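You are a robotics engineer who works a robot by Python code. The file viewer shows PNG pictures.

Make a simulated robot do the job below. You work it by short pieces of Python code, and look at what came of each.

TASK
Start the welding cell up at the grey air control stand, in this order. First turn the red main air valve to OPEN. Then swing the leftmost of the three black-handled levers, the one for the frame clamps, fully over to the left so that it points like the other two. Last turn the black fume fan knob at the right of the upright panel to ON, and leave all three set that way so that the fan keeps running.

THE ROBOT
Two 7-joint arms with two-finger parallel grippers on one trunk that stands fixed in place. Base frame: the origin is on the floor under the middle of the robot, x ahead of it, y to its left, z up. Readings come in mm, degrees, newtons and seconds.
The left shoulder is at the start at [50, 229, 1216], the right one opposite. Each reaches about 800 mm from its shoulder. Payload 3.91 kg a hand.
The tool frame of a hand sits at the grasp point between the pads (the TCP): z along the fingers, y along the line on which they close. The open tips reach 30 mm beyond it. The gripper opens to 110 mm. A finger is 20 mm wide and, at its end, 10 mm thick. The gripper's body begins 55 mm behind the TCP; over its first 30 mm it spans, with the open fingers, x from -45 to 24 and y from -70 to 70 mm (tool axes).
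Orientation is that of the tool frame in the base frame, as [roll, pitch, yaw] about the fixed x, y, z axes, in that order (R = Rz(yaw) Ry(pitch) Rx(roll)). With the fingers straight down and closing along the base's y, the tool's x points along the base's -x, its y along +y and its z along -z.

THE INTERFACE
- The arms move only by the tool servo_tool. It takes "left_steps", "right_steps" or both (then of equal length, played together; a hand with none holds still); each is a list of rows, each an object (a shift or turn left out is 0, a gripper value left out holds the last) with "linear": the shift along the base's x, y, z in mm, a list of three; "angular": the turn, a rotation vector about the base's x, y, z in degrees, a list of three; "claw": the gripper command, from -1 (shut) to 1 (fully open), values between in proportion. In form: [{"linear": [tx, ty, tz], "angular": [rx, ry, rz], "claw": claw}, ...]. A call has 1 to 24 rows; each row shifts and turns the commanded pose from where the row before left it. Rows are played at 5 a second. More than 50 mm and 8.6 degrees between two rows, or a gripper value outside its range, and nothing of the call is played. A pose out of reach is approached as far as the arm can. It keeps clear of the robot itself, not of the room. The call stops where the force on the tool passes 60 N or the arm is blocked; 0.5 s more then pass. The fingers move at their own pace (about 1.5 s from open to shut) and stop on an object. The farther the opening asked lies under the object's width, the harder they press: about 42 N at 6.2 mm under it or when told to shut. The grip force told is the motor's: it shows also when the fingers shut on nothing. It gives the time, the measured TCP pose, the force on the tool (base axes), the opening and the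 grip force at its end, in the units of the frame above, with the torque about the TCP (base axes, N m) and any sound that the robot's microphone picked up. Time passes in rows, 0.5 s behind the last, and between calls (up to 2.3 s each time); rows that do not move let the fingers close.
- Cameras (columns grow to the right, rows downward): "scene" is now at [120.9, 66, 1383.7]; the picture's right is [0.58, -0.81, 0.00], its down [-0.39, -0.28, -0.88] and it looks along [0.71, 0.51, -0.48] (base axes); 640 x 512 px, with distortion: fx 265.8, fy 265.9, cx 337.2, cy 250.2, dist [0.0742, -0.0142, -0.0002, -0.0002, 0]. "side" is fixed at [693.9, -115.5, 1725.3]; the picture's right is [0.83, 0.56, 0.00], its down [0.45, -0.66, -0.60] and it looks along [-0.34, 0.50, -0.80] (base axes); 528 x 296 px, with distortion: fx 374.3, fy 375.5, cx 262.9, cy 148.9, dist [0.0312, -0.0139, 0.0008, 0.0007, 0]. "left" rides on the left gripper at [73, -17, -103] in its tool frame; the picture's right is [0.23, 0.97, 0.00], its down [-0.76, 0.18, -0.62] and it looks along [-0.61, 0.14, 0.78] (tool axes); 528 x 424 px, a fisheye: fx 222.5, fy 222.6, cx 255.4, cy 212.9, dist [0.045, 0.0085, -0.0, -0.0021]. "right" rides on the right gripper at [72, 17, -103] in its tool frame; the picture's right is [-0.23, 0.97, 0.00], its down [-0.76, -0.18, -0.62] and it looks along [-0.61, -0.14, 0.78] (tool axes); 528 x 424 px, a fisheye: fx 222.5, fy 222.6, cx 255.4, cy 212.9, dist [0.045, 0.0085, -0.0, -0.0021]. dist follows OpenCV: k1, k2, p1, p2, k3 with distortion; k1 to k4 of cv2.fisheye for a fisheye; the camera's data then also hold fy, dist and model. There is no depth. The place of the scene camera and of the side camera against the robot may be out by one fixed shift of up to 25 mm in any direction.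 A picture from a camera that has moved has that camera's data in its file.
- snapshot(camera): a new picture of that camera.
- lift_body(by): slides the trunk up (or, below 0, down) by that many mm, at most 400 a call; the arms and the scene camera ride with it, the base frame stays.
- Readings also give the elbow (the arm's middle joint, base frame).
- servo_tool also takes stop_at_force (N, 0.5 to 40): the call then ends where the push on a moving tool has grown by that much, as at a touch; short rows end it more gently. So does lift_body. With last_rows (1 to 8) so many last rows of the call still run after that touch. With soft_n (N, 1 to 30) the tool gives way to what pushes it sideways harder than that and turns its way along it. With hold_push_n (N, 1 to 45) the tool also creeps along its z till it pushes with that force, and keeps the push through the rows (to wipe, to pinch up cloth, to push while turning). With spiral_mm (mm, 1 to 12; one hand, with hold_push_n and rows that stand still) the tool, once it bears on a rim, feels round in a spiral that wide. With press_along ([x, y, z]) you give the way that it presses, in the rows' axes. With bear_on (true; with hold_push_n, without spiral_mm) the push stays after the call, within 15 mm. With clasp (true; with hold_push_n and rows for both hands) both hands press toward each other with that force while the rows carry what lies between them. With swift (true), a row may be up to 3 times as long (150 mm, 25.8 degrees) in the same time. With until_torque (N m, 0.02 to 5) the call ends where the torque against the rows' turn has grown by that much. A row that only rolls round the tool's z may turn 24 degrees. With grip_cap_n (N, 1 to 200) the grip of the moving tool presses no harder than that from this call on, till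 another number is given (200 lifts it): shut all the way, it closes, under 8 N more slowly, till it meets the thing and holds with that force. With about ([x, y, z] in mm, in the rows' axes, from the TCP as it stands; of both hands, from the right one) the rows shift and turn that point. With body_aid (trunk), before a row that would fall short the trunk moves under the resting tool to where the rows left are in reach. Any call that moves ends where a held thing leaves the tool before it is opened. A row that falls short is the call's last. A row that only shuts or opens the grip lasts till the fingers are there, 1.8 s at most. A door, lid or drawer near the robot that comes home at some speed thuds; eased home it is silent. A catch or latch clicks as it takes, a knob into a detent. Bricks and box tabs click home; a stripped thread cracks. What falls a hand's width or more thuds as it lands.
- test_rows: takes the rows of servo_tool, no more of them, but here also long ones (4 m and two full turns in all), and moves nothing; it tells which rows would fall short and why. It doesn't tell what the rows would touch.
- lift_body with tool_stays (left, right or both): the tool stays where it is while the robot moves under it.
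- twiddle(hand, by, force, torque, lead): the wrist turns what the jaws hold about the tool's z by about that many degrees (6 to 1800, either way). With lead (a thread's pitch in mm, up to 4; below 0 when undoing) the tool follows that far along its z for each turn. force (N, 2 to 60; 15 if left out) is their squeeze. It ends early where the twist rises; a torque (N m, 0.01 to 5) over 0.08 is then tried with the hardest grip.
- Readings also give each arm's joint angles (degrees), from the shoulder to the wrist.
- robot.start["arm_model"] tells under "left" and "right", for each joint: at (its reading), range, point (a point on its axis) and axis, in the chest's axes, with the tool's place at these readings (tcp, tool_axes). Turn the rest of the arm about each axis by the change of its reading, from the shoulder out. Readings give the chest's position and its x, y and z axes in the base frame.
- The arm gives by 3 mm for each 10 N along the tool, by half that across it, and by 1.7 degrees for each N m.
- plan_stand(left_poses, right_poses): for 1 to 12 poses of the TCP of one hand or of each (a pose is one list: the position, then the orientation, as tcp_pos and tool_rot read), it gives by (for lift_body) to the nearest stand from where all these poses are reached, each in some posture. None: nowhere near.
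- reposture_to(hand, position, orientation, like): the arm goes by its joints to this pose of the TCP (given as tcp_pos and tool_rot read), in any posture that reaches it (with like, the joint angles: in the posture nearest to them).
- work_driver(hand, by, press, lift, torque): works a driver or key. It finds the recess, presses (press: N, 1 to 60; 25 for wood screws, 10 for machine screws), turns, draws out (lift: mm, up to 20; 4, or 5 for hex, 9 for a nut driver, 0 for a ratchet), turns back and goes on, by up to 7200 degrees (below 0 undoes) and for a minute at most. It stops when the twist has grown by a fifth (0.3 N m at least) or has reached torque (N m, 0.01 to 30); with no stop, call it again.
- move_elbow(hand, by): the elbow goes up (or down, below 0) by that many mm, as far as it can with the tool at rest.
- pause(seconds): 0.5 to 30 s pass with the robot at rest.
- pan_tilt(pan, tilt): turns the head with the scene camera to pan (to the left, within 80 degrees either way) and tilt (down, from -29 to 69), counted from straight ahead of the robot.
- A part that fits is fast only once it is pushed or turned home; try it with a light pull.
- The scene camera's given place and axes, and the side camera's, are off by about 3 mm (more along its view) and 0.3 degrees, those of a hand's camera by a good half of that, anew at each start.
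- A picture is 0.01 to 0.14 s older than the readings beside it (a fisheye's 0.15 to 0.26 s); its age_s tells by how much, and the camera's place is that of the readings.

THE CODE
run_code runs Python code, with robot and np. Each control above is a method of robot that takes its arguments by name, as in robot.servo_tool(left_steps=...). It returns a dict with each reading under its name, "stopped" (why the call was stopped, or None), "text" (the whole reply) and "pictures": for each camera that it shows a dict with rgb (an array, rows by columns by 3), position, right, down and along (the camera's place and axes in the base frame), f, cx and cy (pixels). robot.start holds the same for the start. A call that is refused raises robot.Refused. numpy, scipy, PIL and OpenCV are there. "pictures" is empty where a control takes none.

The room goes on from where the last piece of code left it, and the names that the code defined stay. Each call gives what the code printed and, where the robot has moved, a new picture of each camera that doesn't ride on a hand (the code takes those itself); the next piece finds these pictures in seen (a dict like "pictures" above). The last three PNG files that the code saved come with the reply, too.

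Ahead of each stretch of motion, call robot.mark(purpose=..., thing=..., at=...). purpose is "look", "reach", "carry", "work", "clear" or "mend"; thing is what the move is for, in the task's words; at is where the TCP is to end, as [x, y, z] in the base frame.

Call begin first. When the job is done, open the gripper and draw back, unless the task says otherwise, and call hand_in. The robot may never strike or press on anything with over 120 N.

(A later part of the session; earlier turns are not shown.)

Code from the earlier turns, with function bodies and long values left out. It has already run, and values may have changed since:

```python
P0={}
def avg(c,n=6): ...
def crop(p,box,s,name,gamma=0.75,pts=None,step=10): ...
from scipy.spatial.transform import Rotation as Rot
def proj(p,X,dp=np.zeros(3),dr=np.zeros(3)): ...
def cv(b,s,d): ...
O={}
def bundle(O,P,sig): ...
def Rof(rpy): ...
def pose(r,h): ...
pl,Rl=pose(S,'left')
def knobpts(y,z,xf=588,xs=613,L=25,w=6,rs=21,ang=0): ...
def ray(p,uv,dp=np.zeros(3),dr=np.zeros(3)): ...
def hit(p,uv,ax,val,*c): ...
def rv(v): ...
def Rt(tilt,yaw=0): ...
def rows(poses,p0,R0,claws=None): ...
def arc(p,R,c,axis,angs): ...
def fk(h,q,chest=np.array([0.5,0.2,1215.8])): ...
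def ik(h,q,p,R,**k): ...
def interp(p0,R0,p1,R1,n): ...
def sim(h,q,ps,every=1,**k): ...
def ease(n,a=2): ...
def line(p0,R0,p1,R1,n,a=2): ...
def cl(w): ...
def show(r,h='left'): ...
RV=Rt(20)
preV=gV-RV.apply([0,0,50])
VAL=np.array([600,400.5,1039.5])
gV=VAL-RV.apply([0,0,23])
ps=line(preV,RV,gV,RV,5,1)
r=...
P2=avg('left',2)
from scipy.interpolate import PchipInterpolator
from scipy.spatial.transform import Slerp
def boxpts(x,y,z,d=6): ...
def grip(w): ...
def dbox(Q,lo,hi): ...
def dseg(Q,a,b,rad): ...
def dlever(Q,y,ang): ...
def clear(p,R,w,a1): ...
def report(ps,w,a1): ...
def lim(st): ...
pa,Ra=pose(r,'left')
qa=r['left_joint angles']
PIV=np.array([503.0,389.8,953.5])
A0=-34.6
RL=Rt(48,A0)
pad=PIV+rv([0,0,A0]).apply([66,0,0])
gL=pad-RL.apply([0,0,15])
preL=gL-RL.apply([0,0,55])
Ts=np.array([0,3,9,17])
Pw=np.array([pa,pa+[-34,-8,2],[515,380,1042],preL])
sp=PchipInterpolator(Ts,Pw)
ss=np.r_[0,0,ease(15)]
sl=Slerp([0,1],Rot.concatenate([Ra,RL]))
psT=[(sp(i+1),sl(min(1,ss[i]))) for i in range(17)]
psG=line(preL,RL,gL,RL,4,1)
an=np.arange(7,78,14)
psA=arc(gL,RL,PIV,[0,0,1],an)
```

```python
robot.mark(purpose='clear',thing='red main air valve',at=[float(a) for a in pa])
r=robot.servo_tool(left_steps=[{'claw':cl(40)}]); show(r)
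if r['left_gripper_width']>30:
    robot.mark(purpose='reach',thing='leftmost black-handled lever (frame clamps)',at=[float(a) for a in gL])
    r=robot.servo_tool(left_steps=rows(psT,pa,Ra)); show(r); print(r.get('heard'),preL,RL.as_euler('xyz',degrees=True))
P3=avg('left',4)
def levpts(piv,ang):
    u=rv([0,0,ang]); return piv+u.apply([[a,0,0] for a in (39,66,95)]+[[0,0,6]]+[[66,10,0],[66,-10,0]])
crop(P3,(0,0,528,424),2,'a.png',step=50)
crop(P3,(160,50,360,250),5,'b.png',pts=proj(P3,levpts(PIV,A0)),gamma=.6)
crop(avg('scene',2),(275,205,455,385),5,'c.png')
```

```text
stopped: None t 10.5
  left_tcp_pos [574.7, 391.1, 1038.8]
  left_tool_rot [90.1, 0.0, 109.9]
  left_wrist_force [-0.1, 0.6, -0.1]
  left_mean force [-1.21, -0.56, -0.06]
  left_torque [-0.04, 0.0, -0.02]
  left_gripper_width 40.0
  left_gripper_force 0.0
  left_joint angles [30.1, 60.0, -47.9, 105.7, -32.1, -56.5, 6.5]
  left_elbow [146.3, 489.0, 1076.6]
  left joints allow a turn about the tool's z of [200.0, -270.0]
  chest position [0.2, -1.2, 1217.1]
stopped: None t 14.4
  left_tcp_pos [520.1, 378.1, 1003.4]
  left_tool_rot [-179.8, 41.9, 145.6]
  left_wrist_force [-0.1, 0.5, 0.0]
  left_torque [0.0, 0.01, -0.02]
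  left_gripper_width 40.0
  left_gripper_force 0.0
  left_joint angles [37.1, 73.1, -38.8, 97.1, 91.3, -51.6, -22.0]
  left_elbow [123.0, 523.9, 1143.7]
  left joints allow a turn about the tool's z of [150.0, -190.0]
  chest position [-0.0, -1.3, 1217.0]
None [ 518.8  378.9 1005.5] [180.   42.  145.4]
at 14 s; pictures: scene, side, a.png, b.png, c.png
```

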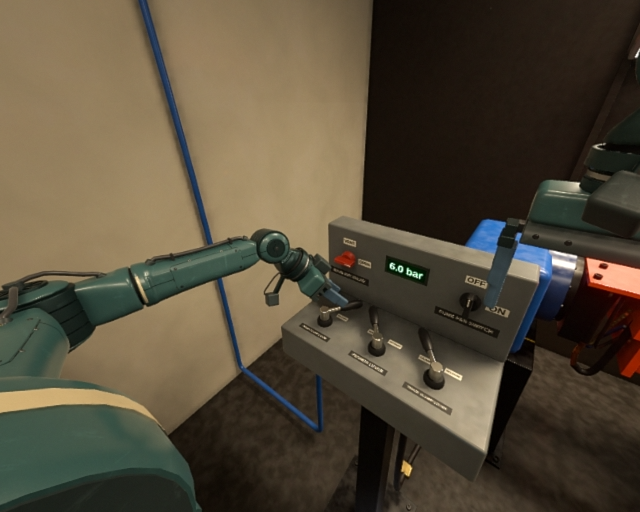

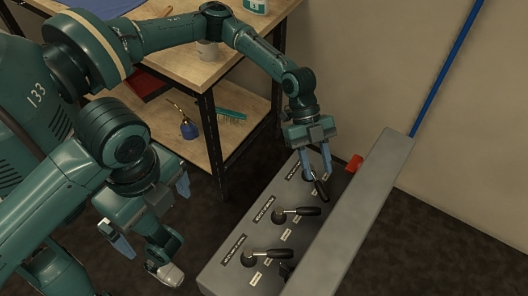

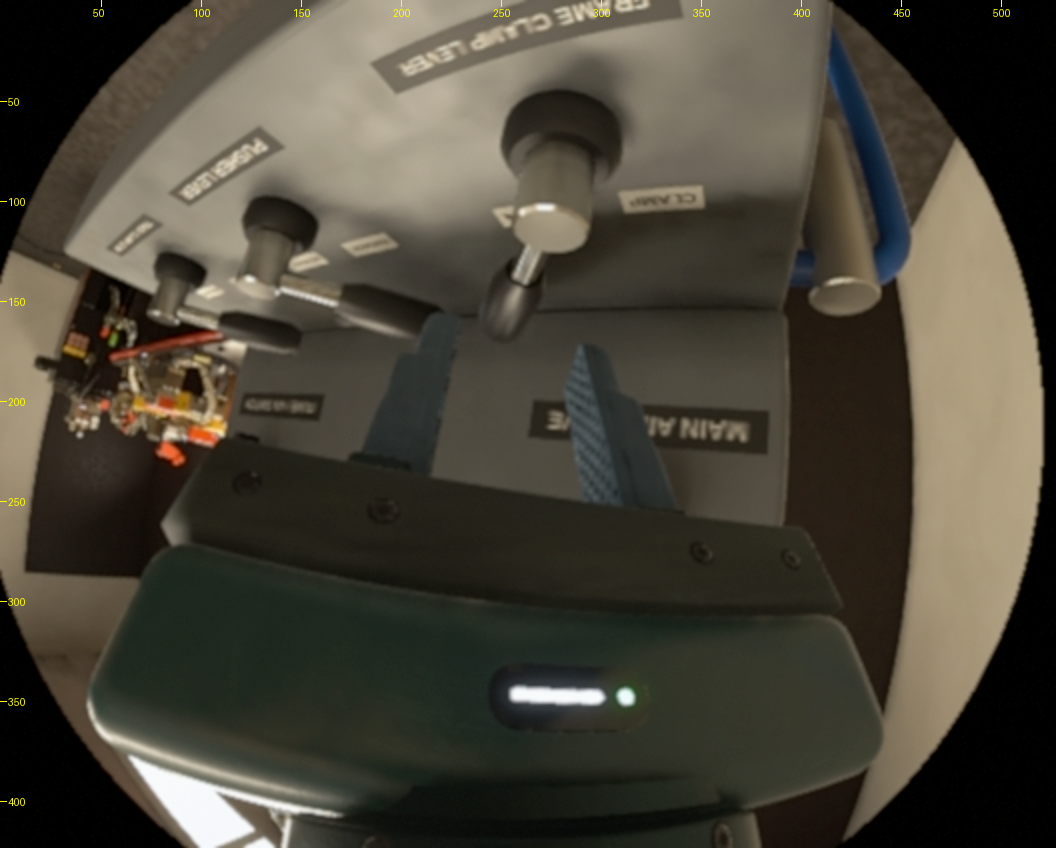

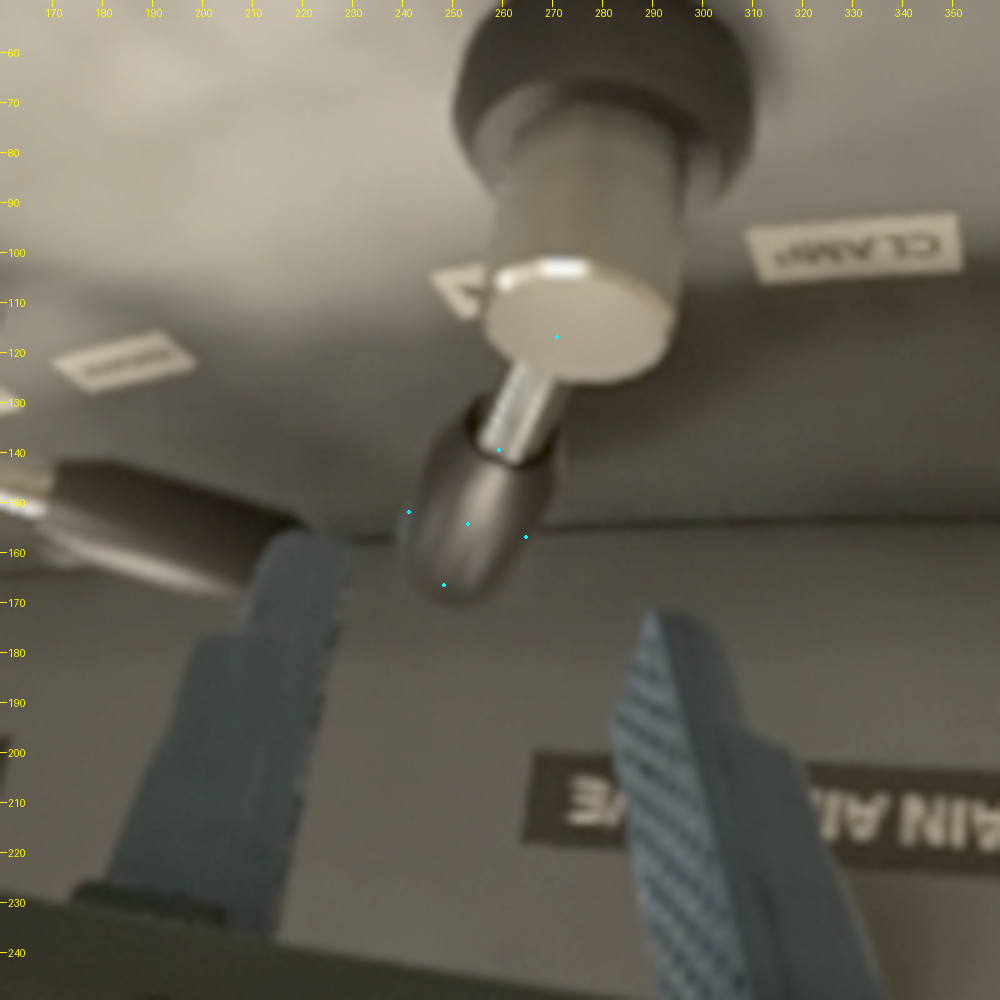

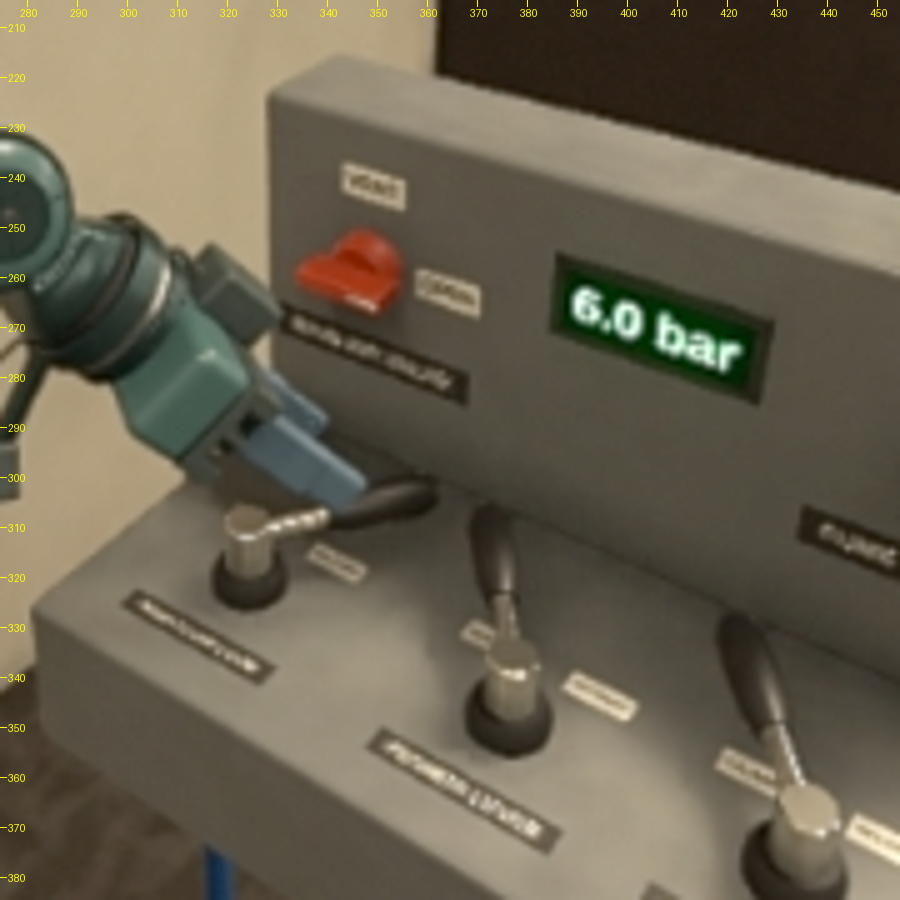

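```python
pb,Rb=pose(r,'left')
print('cam in tool',Rb.inv().apply(P3['position']-pb),Rl.inv().apply(P0['left']['position']-pl))
print(Rb.inv().apply(np.array([P3['right'],P3['down'],P3['along']]))*100,Rl.inv().apply(np.array([P0['left'][k] for k in('right','down','along')]))*100)
print('finger proj start',proj(P0['left'],pl+Rl.apply([[10,20,30],[-10,20,30],[10,-20,30]])),'obs',cv((160,50),5,dict(a=(652,610),b=(610,722),c=(348,540))))
O['l3']=cv((160,50),5,dict(h1=(577,322),s1=(513,432),l1l=(855,249),l2r=(124,361)))
O['l3'].update(cv((0,0),2,dict(h2=(260,288),h3=(165,319),t3=(299,343),L2=(227,165),L3=(134,234),s2=(338,298))))
P0['l3']=P3
X,C=bundle(O,P0,dict(scene=(15,.3),side=(15,.3),left=(2,.2),right=(2,.2),l1=(1.5,.2),l3=(1.0,.2)))
print(C)
for k in ['h1','h2','h3','s1','s2','t1','t2','t3','OPEN','VENT','OFF','ON','bw','rw']: print(k,X[k],[ (c,float(np.round(np.linalg.norm(proj(P0[c],X[k],*C[c])[0]-O[c][k]),1))) for c in O if k in O[c]])
for i in '123': d=X['t'+i]-X['h'+i]; print(np.degrees(np.arctan2(d[1],d[0])))
```

```text
cam in tool [  72.5  -15.3 -104.7] [  72.4  -17.1 -105.2]
[[ 22.8  97.4  -0.1]
 [-76.3  17.8 -62.2]
 [-60.5  14.2  78.3]] [[ 23.   97.3   0.2]
 [-76.   18.1 -62.4]
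 [-60.7  14.2  78.2]]
finger proj start [[287.8 168.5]
 [279.4 192.3]
 [229.7 156. ]] obs {'a': array([289.9, 171.5]), 'b': array([281.5, 193.9]), 'c': array([229.1, 157.5])}
{'side': (array([ 3.2, 16.1, -2.9]), array([-0.1, -0.3, -0. ])), 'left': (array([ 0.2,  0.9, -0.6]), array([-0. , -0.1,  0. ])), 'right': (array([ 2. , -0.5,  1.9]), array([-0. , -0.1, -0.1])), 'scene': (array([ 7.4, 14.9, -4. ]), array([ 0.2,  0.1, -0.1])), 'l1': (array([-1.1,  0.6, -2. ]), array([0.1, 0.1, 0. ])), 'l3': (array([-0.1, -0.5,  0.4]), array([ 0.1, -0. , -0. ]))}
h1 [504.5 390.8 956.7] [('side', 0.4), ('left', 0.3), ('right', 0.4), ('scene', 0.5), ('l3', 0.1)]
h2 [504.6 250.7 956.8] [('side', 0.3), ('left', 0.2), ('right', 0.8), ('scene', 0.5), ('l3', 0.6)]
h3 [504.7 129.6 957.5] [('side', 0.2), ('left', 0.1), ('right', 0.4), ('scene', 0.4), ('l3', 0.7)]
s1 [536.4 368.3 950.2] [('side', 0.8), ('left', 1.8), ('right', 0.4), ('scene', 0.3), ('l3', 0.2)]
s2 [535.9 271.7 951.2] [('side', 0.6), ('right', 0.6), ('scene', 1.1), ('l3', 0.7)]
t1 [582.7 336.4 950.4] [('side', 0.3), ('left', 0.3), ('right', 0.3), ('scene', 0.3), ('l1', 0.2)]
t2 [584.  305.1 950. ] [('side', 0.2), ('right', 0.8), ('scene', 0.8), ('l1', 0.3)]
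t3 [582.  183.5 950.6] [('side', 0.8), ('left', 1.2), ('scene', 2.3), ('l3', 0.6)]
OPEN [ 624.   356.5 1037.6] [('right', 0.4), ('scene', 0.1), ('l1', 0.2)]
VENT [ 623.6  401.1 1083.1] [('right', 0.2), ('scene', 0.2), ('l1', 0.1)]
OFF [ 622.9  114.6 1083.2] [('left', 0.1), ('scene', 0.6), ('l1', 0.2)]
ON [ 628.4   69.2 1032. ] [('right', 0.3), ('scene', 0.2)]
bw [ 589.9  114.1 1053.4] [('left', 2.5), ('right', 0.4), ('scene', 0.2)]
rw [ 591.6  401.6 1052.9] [('left', 0.2), ('right', 0.5), ('scene', 0.2), ('l1', 0.2)]
-34.831706987397126
34.466770865887625
34.866569262906246
at 14 s; pictures: none, as the robot has not moved
```

```python
cmd=np.array([520.6,378.8,1003.5])
PIV=np.array([504.4,390.6,950.8]); A0=-34.8
RL2=Rt(48,A0); pad=PIV+rv([0,0,A0]).apply([66,0,0]); gL=pad-RL2.apply([0,0,16])
r=robot.servo_tool(left_steps=rows(line(cmd,RL,gL,RL2,5,1),cmd,RL)); show(r); print(gL)
if r['stopped'] is None and np.linalg.norm(r['left_wrist_force'])<5:
    r=robot.servo_tool(left_steps=[{'claw':-1}]); show(r)
    pa,Ra=pose(r,'left')
    if 12<r['left_gripper_width']<26 and np.linalg.norm(r['left_wrist_force'])<15:
        robot.mark(purpose='work',thing='leftmost black-handled lever (frame clamps)',at=[float(a) for a in arc(pa,Ra,PIV,[0,0,1],[70])[0][0]])
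        angs=[3,5]+[6]*8+[5,4,3,2]; print(sum(angs))
        r=robot.servo_tool(left_steps=[{'angular':[0,0,a]} for a in angs],about=[float(a) for a in PIV-pa],stop_at_force=35)
        print(r['text'])
P4=avg('left',3); crop(P4,(0,0,528,424),2,'a.png',step=50)
crop(avg('side',2),(190,90,430,296),4,'b.png')
```

```text
stopped: None t 15.8
  left_tcp_pos [549.2, 358.4, 963.6]
  left_tool_rot [179.9, 41.8, 145.5]
  left_wrist_force [0.3, 0.0, 0.2]
  left_torque [0.0, -0.03, 0.0]
  left_gripper_width 40.0
  left_gripper_force 0.2
  left_joint angles [38.5, 64.3, -41.5, 90.8, 84.9, -50.6, -22.5]
  left_elbow [154.8, 502.8, 1112.9]
  left joints allow a turn about the tool's z of [150.0, -190.0]
  chest position [-0.0, -1.3, 1217.0]
[549.8 359.  962.7]
stopped: None t 16.6
  left_tcp_pos [549.0, 357.7, 965.0]
  left_tool_rot [180.0, 41.7, 145.4]
  left_wrist_force [-1.8, -1.4, -0.5]
  left_mean force [-0.43, -0.81, -0.15]
  left_torque [-0.03, 0.01, -0.02]
  left_gripper_width 22.2
  left_gripper_force 42.5
  left_joint angles [38.5, 64.3, -41.5, 90.9, 84.9, -50.6, -22.4]
  left_elbow [154.8, 502.8, 1112.9]
  left joints allow a turn about the tool's z of [150.0, -190.0]
  chest position [-0.1, -1.5, 1217.0]
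70
clock: 20.1
left_tcp_pos: [548.8, 423.2, 966.0]
left_tool_rot: [-179.9, 41.9, -145.2]
left_wrist_force: [-5.9, -0.8, 0.1]
left_torque: [-0.03, -0.1, -0.22]
left_gripper_width: 22.1
left_gripper_force: 41.9
left_joint angles: [37.9, 56.4, -40.6, 98.8, 26.8, -77.5, 66.1]
left_elbow: [175.3, 480.0, 1082.9]
right_tcp_pos: [414.9, 23.1, 1217.2]
right_tool_rot: [179.9, 0.0, 180.0]
right_wrist_force: [-0.2, 0.0, 0.6]
right_torque: [0.02, 0.01, -0.05]
right_gripper_width: 110.3
right_gripper_force: 0.0
right_joint angles: [106.4, 7.9, -75.5, 83.2, -75.1, 107.9, -100.3]
right_elbow: [345.9, -251.0, 1309.8]
left joints allow a turn about the tool's z of: [260.0, -180.0]
trunk travel left (down, up): [-436.0, 67.0]
chest position: [-0.5, -1.5, 1217.3]
chest axes: [[1.0, 0.0, 0.0005], [0.0, 1.0, 0.0002], [-0.0005, -0.0002, 1.0]]
head pan, tilt: [35.8, 28.7]
heard: click
at 20 s; pictures: scene, side, a.png, b.png
```

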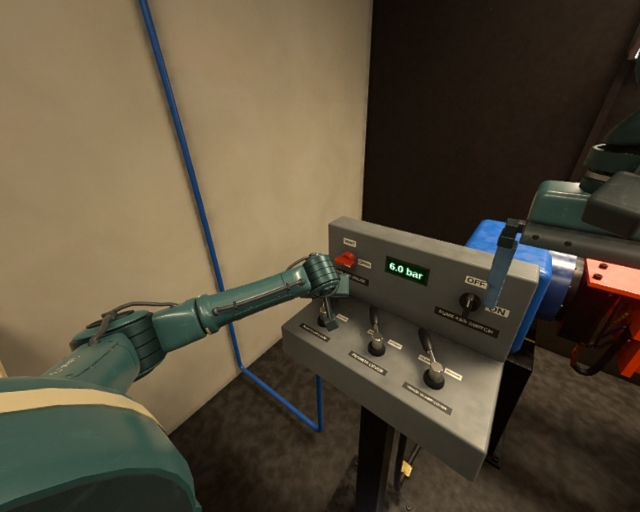

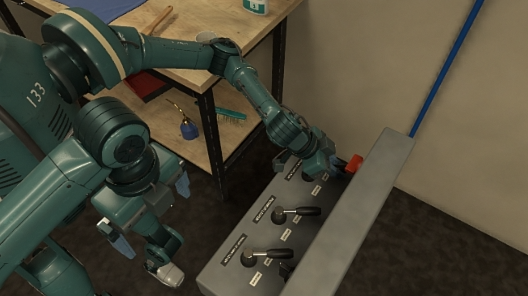

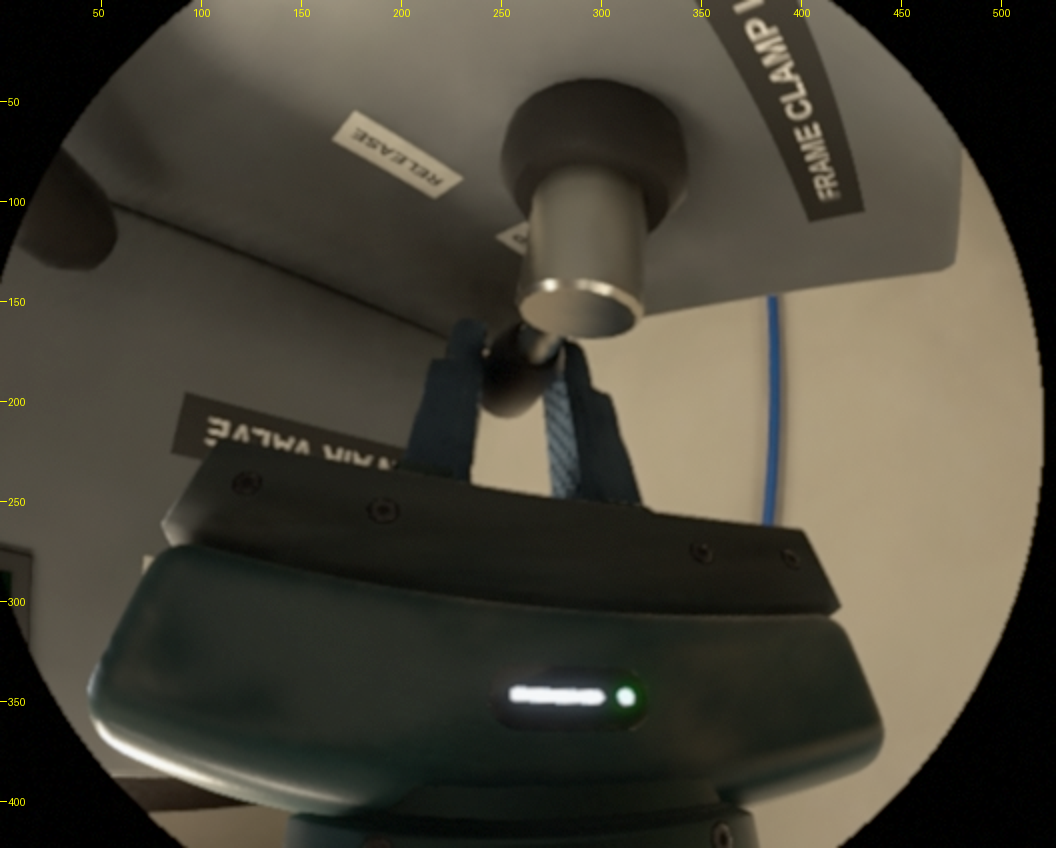

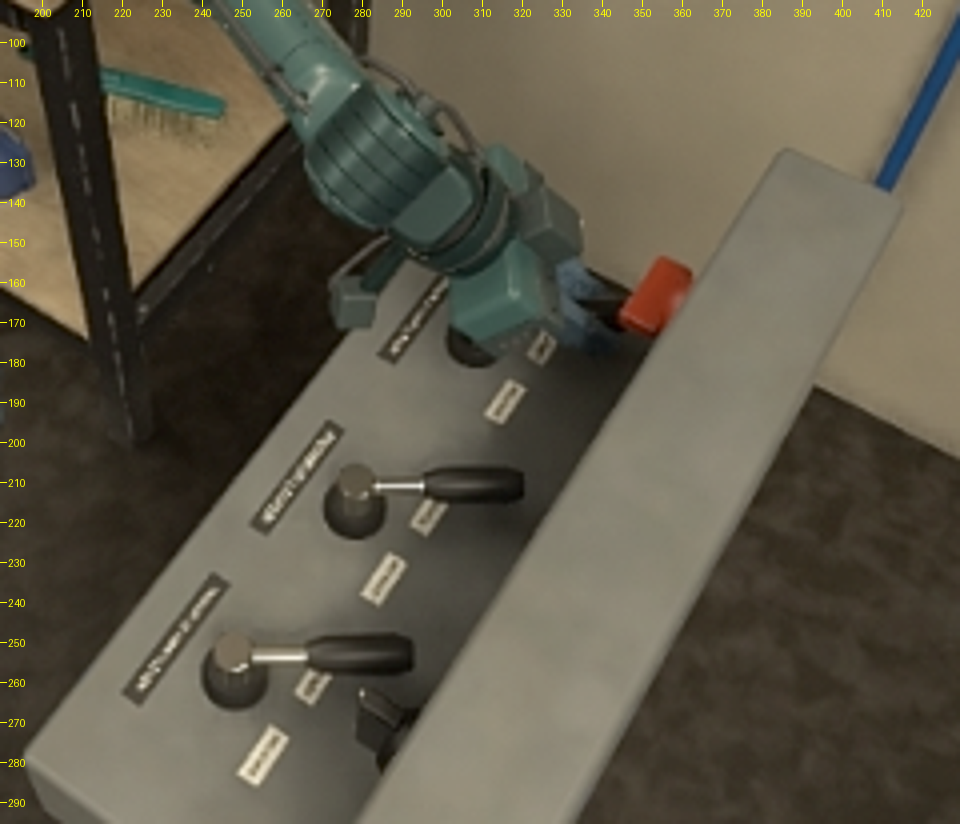

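```python
pa,Ra=pose(r,'left'); qa=r['left_joint angles']; pr,Rr=pose(r,'right'); rL=r
FAN=np.array([600,114.5,1038.5])
up=pa-Ra.apply([0,0,70])
for tilt in (15,20):
    RF=Rt(tilt); gF=FAN+[-3,0,0]-RF.apply([0,0,24]); preF=gF-RF.apply([0,0,50])
    tail=[(preF,RF),(gF,RF)]+arc(gF,RF,FAN,[1,0,0],np.arange(12,97,12))
    print(tilt,gF,'left:',robot.test_rows(left_steps=rows([(up,Ra)]+tail,pa,Ra))['text'])
    out=pa+[-120,30,130]
    print('right:',robot.test_rows(right_steps=rows(tail,pr,Rr),left_steps=rows([(out,Ra)]*len(tail),pa,Ra))['text'])
    sim('left',qa,interp(pa,Ra,up,Ra,3)+interp(up,Ra,preF,RF,9)+tail,3)
```

```text
15 [ 573.8  114.5 1044.7] left: every row is in reach
right: right hand would fall short: row 10 (row 10: joint 2, 3, 5 at its end (1 is at the shoulder); short by 3.0 mm and 12.0 degrees; another posture of the arm reaches the last pose; with body_aid the robot looks for a place from which the rows are in reach)
2 [ 39.1  60.8 -37.9 112.5  31.1 -88.7  69.3] el [ 164.7  493.8 1099.9] wr [ 405.9  324.5 1159.5] 0.0
5 [ 39.6  53.6 -44.1 121.8  16.7 -87.7  71.7] el [ 186.   470.3 1074.4] wr [ 374.4  247.1 1145.9] 0.0
8 [ 41.4  43.9 -52.8 124.7   0.8 -85.   70.7] el [ 214.4  432.8 1047.9] wr [ 352.4  177.7 1127.5] 0.0
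11 [ 43.7  33.8 -61.7 121.8 -13.6 -79.   68.8] el [ 242.   387.2 1029.1] wr [ 342.   114.5 1106.8] 0.0
14 [ 49.3  30.7 -65.5 110.  -13.6 -75.6  61.1] el [ 265.1  371.7 1042.1] wr [ 390.3  103.  1092.6] 0.0
17 [ 57.5  27.9 -78.2 106.  -18.3 -86.1  36.8] el [ 291.4  357.2 1067.2] wr [ 390.3   73.4 1075.5] 0.0
20 [ 64.4  25.7 -91.4 101.6 -23.4 -92.5  13.1] el [ 309.9  345.5 1090.7] wr [ 390.3   59.5 1044.2] 0.0
21 [ 66.5  25.1 -95.8 100.3 -25.  -93.8   5.2] el [ 314.7  342.9 1098.6] wr [ 390.3   59.5 1032.7] 0.0
20 [ 574.4  114.5 1046.7] left: every row is in reach
right: right hand would fall short: row 8, 9, 10 (row 8: joint 3, 5 at its end (1 is at the shoulder); short by 2.0 mm and 5.0 degrees; another posture of the arm reaches the last pose; with body_aid the robot looks for a place from which the rows are in reach)
2 [ 39.1  60.8 -37.9 112.5  31.1 -88.7  69.3] el [ 164.7  493.8 1099.9] wr [ 405.9  324.5 1159.5] 0.0
5 [ 40.7  53.2 -43.8 121.2  19.  -88.8  70.5] el [ 189.6  469.3 1076. ] wr [ 378.3  248.  1152.3] 0.0
8 [ 43.4  43.4 -51.8 124.1   6.1 -87.2  68.8] el [ 221.5  431.  1052.9] wr [ 358.7  178.5 1141.4] 0.0
11 [ 46.6  33.2 -60.1 121.9  -5.5 -82.4  66. ] el [ 252.5  384.5 1038.1] wr [ 348.9  114.5 1128.7] 0.0
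14 [ 51.5  29.7 -64.6 109.7  -6.9 -79.2  58.5] el [ 273.5  367.1 1049.2] wr [ 395.9   99.3 1110. ] 0.0
17 [ 59.9  25.6 -78.6 104.4 -13.6 -91.2  36.2] el [ 301.6  345.4 1074.6] wr [ 395.9   60.1 1087.4] 0.0
20 [ 66.5  22.2 -93.2  98.6 -20.2 -98.2  14.3] el [ 320.1  328.2 1097.4] wr [ 395.9   41.8 1046.1] 0.0
21 [ 68.5  21.5 -98.2  97.  -22.2 -99.6   7. ] el [ 324.6  324.3 1104.8] wr [ 395.9   41.8 1030.8] 0.0
at 20 s; pictures: scene, side
```

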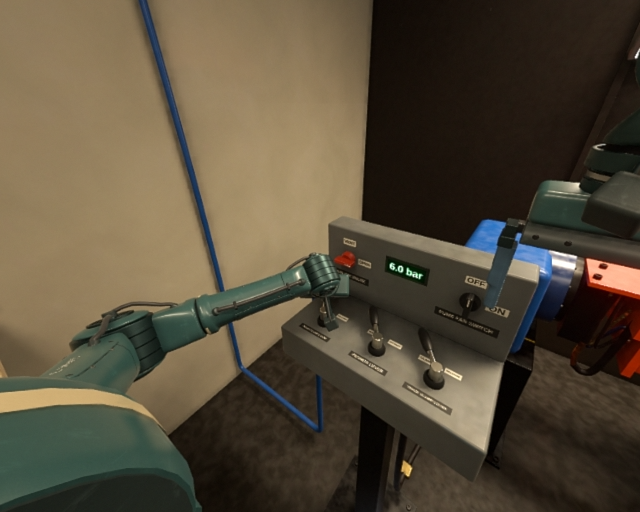

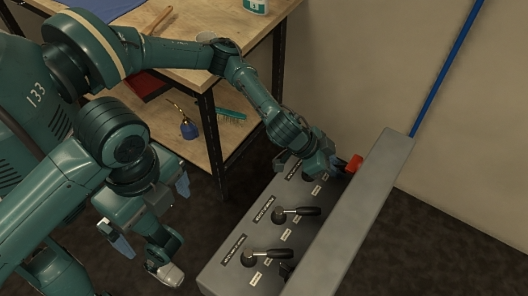

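```python
RF=Rt(15); gF=FAN+[-3,0,0]-RF.apply([0,0,24]); preF=gF-RF.apply([0,0,45])
Ts=np.array([0,4,8,14]); Pw=np.array([pa,pa-Ra.apply([0,0,72]),[512,290,1048],preF])
sp=PchipInterpolator(Ts,Pw); ss=np.r_[0,0,0,ease(11)]; sl=Slerp([0,1],Rot.concatenate([Ra,RF]))
e=np.r_[0,0,0,ease(11,3)]; lift=np.r_[ease(6,1),np.ones(8)]; up=-Ra.apply([0,0,85])
psT=[(pa+up*lift[i]+(preF-pa-up)*e[i],sl(min(1,ss[i]))) for i in range(14)]
print(lim(rows(psT,pa,Ra))); report(psT,40,35)
report([(gF,RF)]+arc(gF,RF,FAN,[1,0,0],[30,60,75,90]),11,35)
mn=min(min(v for k,v in clear(p,R,40,35).items()) for p,R in psT); print(mn)
if mn>6 and lim(rows(psT,pa,Ra))[0]<50:
    robot.mark(purpose='clear',thing='leftmost black-handled lever (frame clamps)',at=[float(a) for a in pa])
    r=robot.servo_tool(left_steps=[{'claw':cl(40)}]); show(r)
    if r['left_gripper_width']>35:
        robot.mark(purpose='reach',thing='black fume fan knob',at=[float(a) for a in gF])
        r=robot.servo_tool(left_steps=rows(psT,pa,Ra)); show(r); print(r.get('heard'),preF,RF.as_euler('xyz',degrees=True))
    P5=avg('left',4); crop(P5,(0,0,528,424),2,'a.png',step=50)
    q=proj(P5,knobpts(FAN[1],FAN[2],xf=592,rs=19,L=24)); 
    crop(P5,(183,90,323,230),7,'b.png',pts=q,gamma=.5)
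    crop(avg('side',2),(170,90,430,296),4,'c.png')
```

```text
(np.float64(34.89777359325777), np.float64(5.289836184114942))
0 [544.1 420.  972.3] {'desk': 24, 'panel': 39, 'valve': 31, 'l1': 8, 'l2': 53, 'l3': 151, 'fan': 206}
1 [534.8 413.5 985. ] {'desk': 36, 'panel': 48, 'valve': 42, 'l1': 8, 'l2': 62, 'l3': 152, 'fan': 204}
2 [525.5 407.1 997.6] {'desk': 49, 'panel': 57, 'valve': 47, 'l1': 13, 'l2': 73, 'l3': 154, 'fan': 202}
3 [ 517.   392.  1011.1] {'desk': 63, 'panel': 66, 'valve': 48, 'l1': 24, 'l2': 75, 'l3': 152, 'fan': 196}
4 [ 509.4  368.2 1025.5] {'desk': 77, 'panel': 73, 'valve': 49, 'l1': 36, 'l2': 66, 'l3': 148, 'fan': 183}
5 [ 507.4  339.1 1034.3] {'desk': 87, 'panel': 75, 'valve': 63, 'l1': 46, 'l2': 56, 'l3': 138, 'fan': 163}
6 [ 510.9  304.5 1037.7] {'desk': 91, 'panel': 72, 'valve': 71, 'l1': 64, 'l2': 49, 'l3': 114, 'fan': 138}
7 [ 514.5  270.  1041.1] {'desk': 89, 'panel': 69, 'valve': 88, 'l1': 93, 'l2': 55, 'l3': 88, 'fan': 116}
8 [ 518.   235.4 1044.5] {'desk': 84, 'panel': 67, 'valve': 115, 'l1': 126, 'l2': 56, 'l3': 70, 'fan': 98}
9 [ 521.5  200.9 1047.9] {'desk': 78, 'panel': 64, 'valve': 146, 'l1': 155, 'l2': 69, 'l3': 64, 'fan': 64}
10 [ 525.1  166.3 1051.3] {'desk': 72, 'panel': 62, 'valve': 179, 'l1': 178, 'l2': 86, 'l3': 68, 'fan': 35}
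11 [ 527.7  140.4 1053.8] {'desk': 65, 'panel': 61, 'valve': 206, 'l1': 195, 'l2': 97, 'l3': 70, 'fan': 28}
12 [ 529.5  123.1 1055.5] {'desk': 60, 'panel': 61, 'valve': 217, 'l1': 207, 'l2': 102, 'l3': 74, 'fan': 28}
13 [ 530.4  114.5 1056.4] {'desk': 58, 'panel': 61, 'valve': 223, 'l1': 213, 'l2': 105, 'l3': 77, 'fan': 31}
0 [ 573.8  114.5 1044.7] {'desk': 43, 'panel': 17, 'valve': 203, 'l1': 208, 'l2': 93, 'l3': 35, 'fan': 0}
1 [ 573.8  111.4 1043.9] {'desk': 33, 'panel': 17, 'valve': 214, 'l1': 229, 'l2': 94, 'l3': 32, 'fan': 0}
2 [ 573.8  109.1 1041.6] {'desk': 46, 'panel': 17, 'valve': 238, 'l1': 205, 'l2': 79, 'l3': 34, 'fan': 0}
3 [ 573.8  108.5 1040.1] {'desk': 51, 'panel': 17, 'valve': 230, 'l1': 202, 'l2': 74, 'l3': 22, 'fan': 0}
4 [ 573.8  108.3 1038.5] {'desk': 49, 'panel': 17, 'valve': 228, 'l1': 195, 'l2': 71, 'l3': 8, 'fan': 0}
8.686002245262344
stopped: None t 21.0
  left_tcp_pos [548.8, 423.3, 966.1]
  left_tool_rot [-180.0, 42.0, -145.1]
  left_wrist_force [0.9, -0.6, 1.1]
  left_mean force [-0.32, -0.26, 0.05]
  left_torque [-0.01, -0.01, 0.0]
  left_gripper_width 40.1
  left_gripper_force 0.1
  left_joint angles [37.9, 56.4, -40.6, 98.9, 26.8, -77.6, 66.1]
  left_elbow [175.3, 480.0, 1082.9]
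  left joints allow a turn about the tool's z of [260.0, -180.0]
  chest position [-0.0, -1.3, 1217.3]
stopped: None t 24.2
  left_tcp_pos [532.4, 113.4, 1055.0]
  left_tool_rot [-179.9, 75.0, -179.5]
  left_wrist_force [-0.3, 0.0, -0.2]
  left_torque [0.03, 0.0, 0.07]
  left_gripper_width 40.1
  left_gripper_force 0.0
  left_joint angles [44.3, 33.3, -62.3, 120.0, -13.9, -78.3, 69.5]
  left_elbow [242.2, 383.5, 1030.8]
  left joints allow a turn about the tool's z of [310.0, -140.0]
  chest position [-0.0, -1.3, 1217.0]
None [ 530.4  114.5 1056.4] [180.  75. 180.]
at 24 s; pictures: scene, side, a.png, b.png, c.png
```

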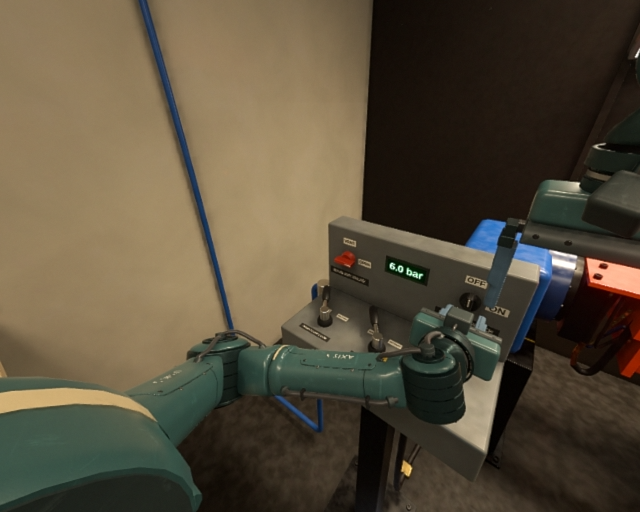

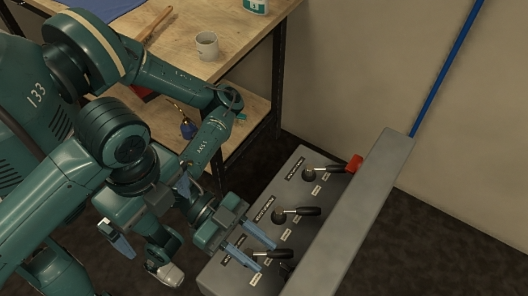

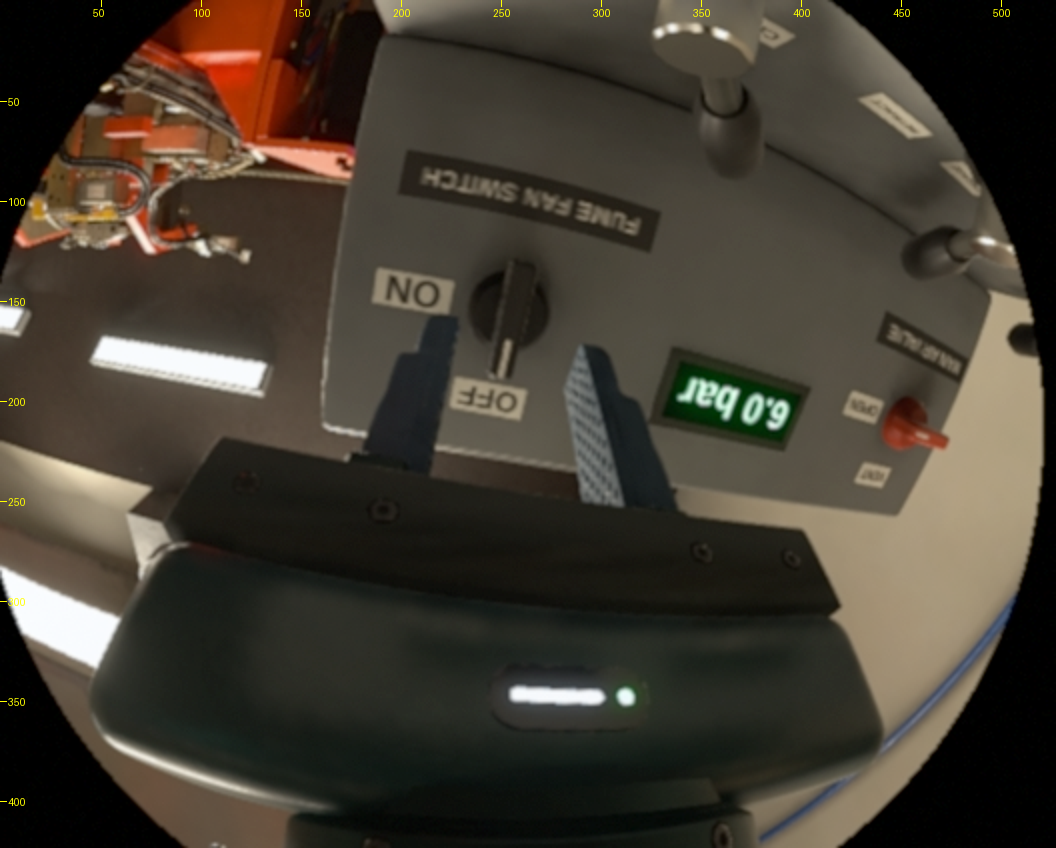

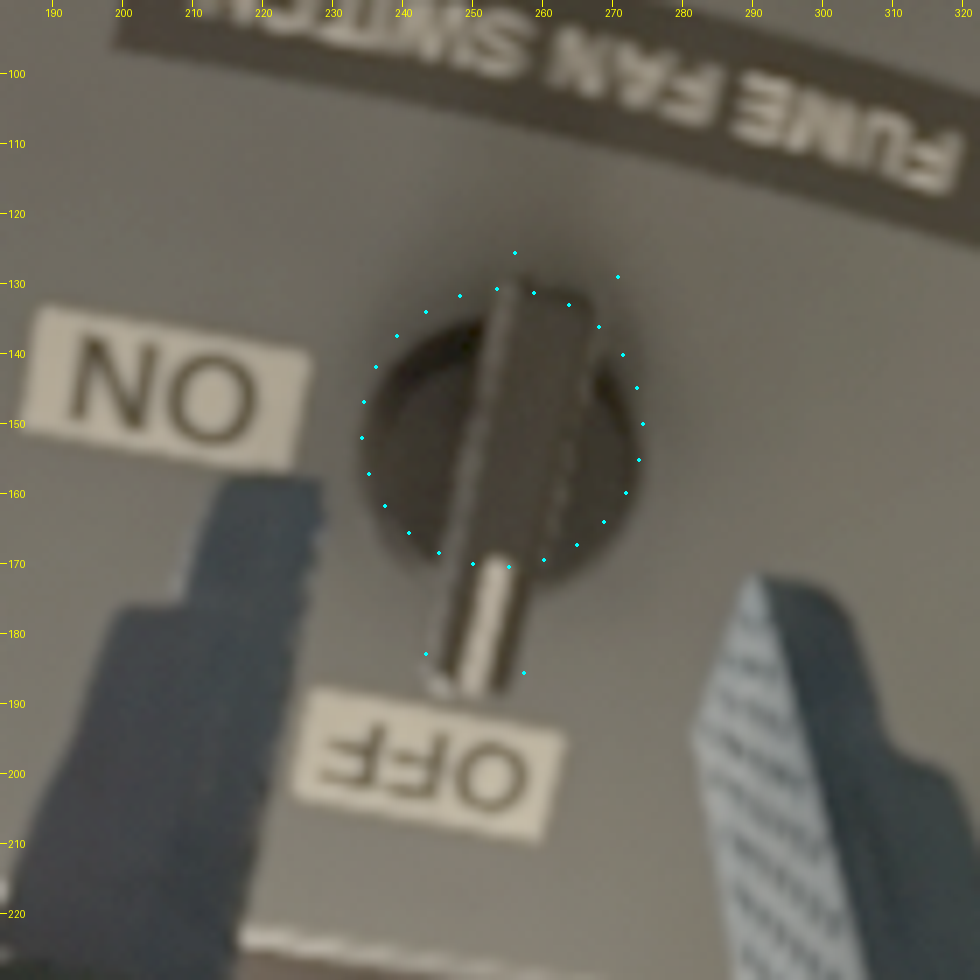

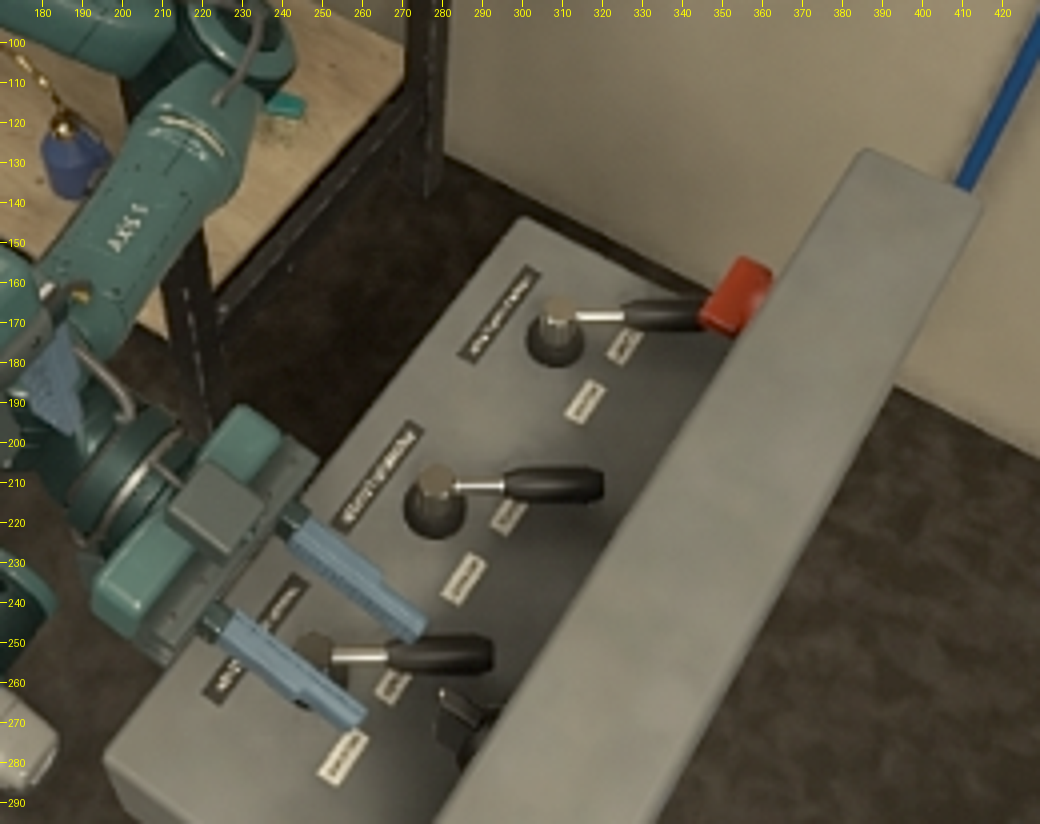

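```python
e=cv((183,90),7,dict(sk=(502,455),bar=(511,488)))
a=hit(P5,e['sk'],0,616);b=hit(P5,e['bar'],0,592);print(a,b)
FAN=np.array([600,(a[1]+b[1])/2,(a[2]+b[2])/2-1.0]); print(FAN)
cmd=np.array([531.8,113.8,1055.3]); gF=FAN+[-4,0,0]-RF.apply([0,0,24])
r=robot.servo_tool(left_steps=rows(line(cmd,RF,gF,RF,5,1),cmd,RF,[cl(28)]*5),stop_at_force=8); show(r); print(gF)
if r['stopped'] is None:
    r=robot.servo_tool(left_steps=[{'claw':-1}]); show(r)
    pa,Ra=pose(r,'left')
    if 6<r['left_gripper_width']<16 and np.linalg.norm(r['left_wrist_force'])<15:
        robot.mark(purpose='work',thing='black fume fan knob',at=[float(a) for a in arc(pa,Ra,FAN,[1,0,0],[90])[0][0]])
        angs=[3,5]+[7]*10+[5,3,2,2]
        r=robot.servo_tool(left_steps=[{'angular':[a,0,0]} for a in angs],about=[float(a) for a in FAN-pa],until_torque=1.0)
        print(r['text'])
P6=avg('left',2); crop(P6,(0,0,528,424),2,'a.png',step=50)
crop(avg('scene',2),(275,205,555,425),4,'b.png')
```

```text
[ 616.   114.4 1040.8] [ 592.   114.  1040.9]
[ 600.   114.2 1039.8]
stopped: None t 26.4
  left_tcp_pos [573.5, 113.2, 1045.9]
  left_tool_rot [-179.9, 75.0, -179.5]
  left_wrist_force [0.6, 0.3, -0.1]
  left_torque [-0.04, 0.02, -0.04]
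  left_gripper_width 28.5
  left_gripper_force 0.0
  left_joint angles [46.0, 31.1, -61.1, 110.9, -12.7, -71.6, 69.2]
  left_elbow [253.1, 374.2, 1033.2]
  left joints allow a turn about the tool's z of [310.0, -140.0]
  chest position [-0.0, -1.3, 1217.0]
[ 572.8  114.2 1046.1]
stopped: None t 27.1
  left_tcp_pos [573.8, 114.4, 1046.0]
  left_tool_rot [-180.0, 75.0, -179.7]
  left_wrist_force [0.8, 1.6, 0.1]
  left_mean force [-0.01, 0.48, -0.18]
  left_torque [-0.04, 0.0, -0.09]
  left_gripper_width 10.6
  left_gripper_force 41.4
  left_joint angles [46.0, 31.2, -61.1, 110.9, -12.7, -71.5, 69.2]
  left_elbow [252.7, 376.5, 1033.9]
  left joints allow a turn about the tool's z of [310.0, -140.0]
  chest position [-0.0, -1.1, 1217.0]
clock: 30.6
left_tcp_pos: [573.7, 108.9, 1040.0]
left_tool_rot: [89.8, 0.1, 105.0]
left_wrist_force: [-1.4, 3.2, 2.0]
left_torque: [-0.03, 0.27, -0.08]
left_gripper_width: 10.6
left_gripper_force: 42.2
left_joint angles: [65.3, 25.6, -93.5, 101.0, -24.6, -93.0, 9.2]
left_elbow: [309.2, 344.8, 1097.3]
right_tcp_pos: [415.1, 23.6, 1217.0]
right_tool_rot: [179.9, 0.0, 180.0]
right_wrist_force: [-0.5, 0.1, -0.5]
right_torque: [0.01, 0.04, 0.0]
right_gripper_width: 110.3
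right_gripper_force: 0.0
right_joint angles: [106.3, 8.0, -75.6, 83.2, -75.2, 107.9, -100.3]
right_elbow: [345.9, -251.0, 1309.8]
left joints allow a turn about the tool's z of: [230.0, -200.0]
trunk travel left (down, up): [-437.0, 66.0]
chest position: [0.6, -1.0, 1216.3]
chest axes: [[1.0, 0.0, 0.0002], [0.0, 1.0, -0.0003], [-0.0002, 0.0003, 1.0]]
head pan, tilt: [35.8, 28.7]
heard: click
at 33 s; pictures: scene, side, a.png, b.png
```

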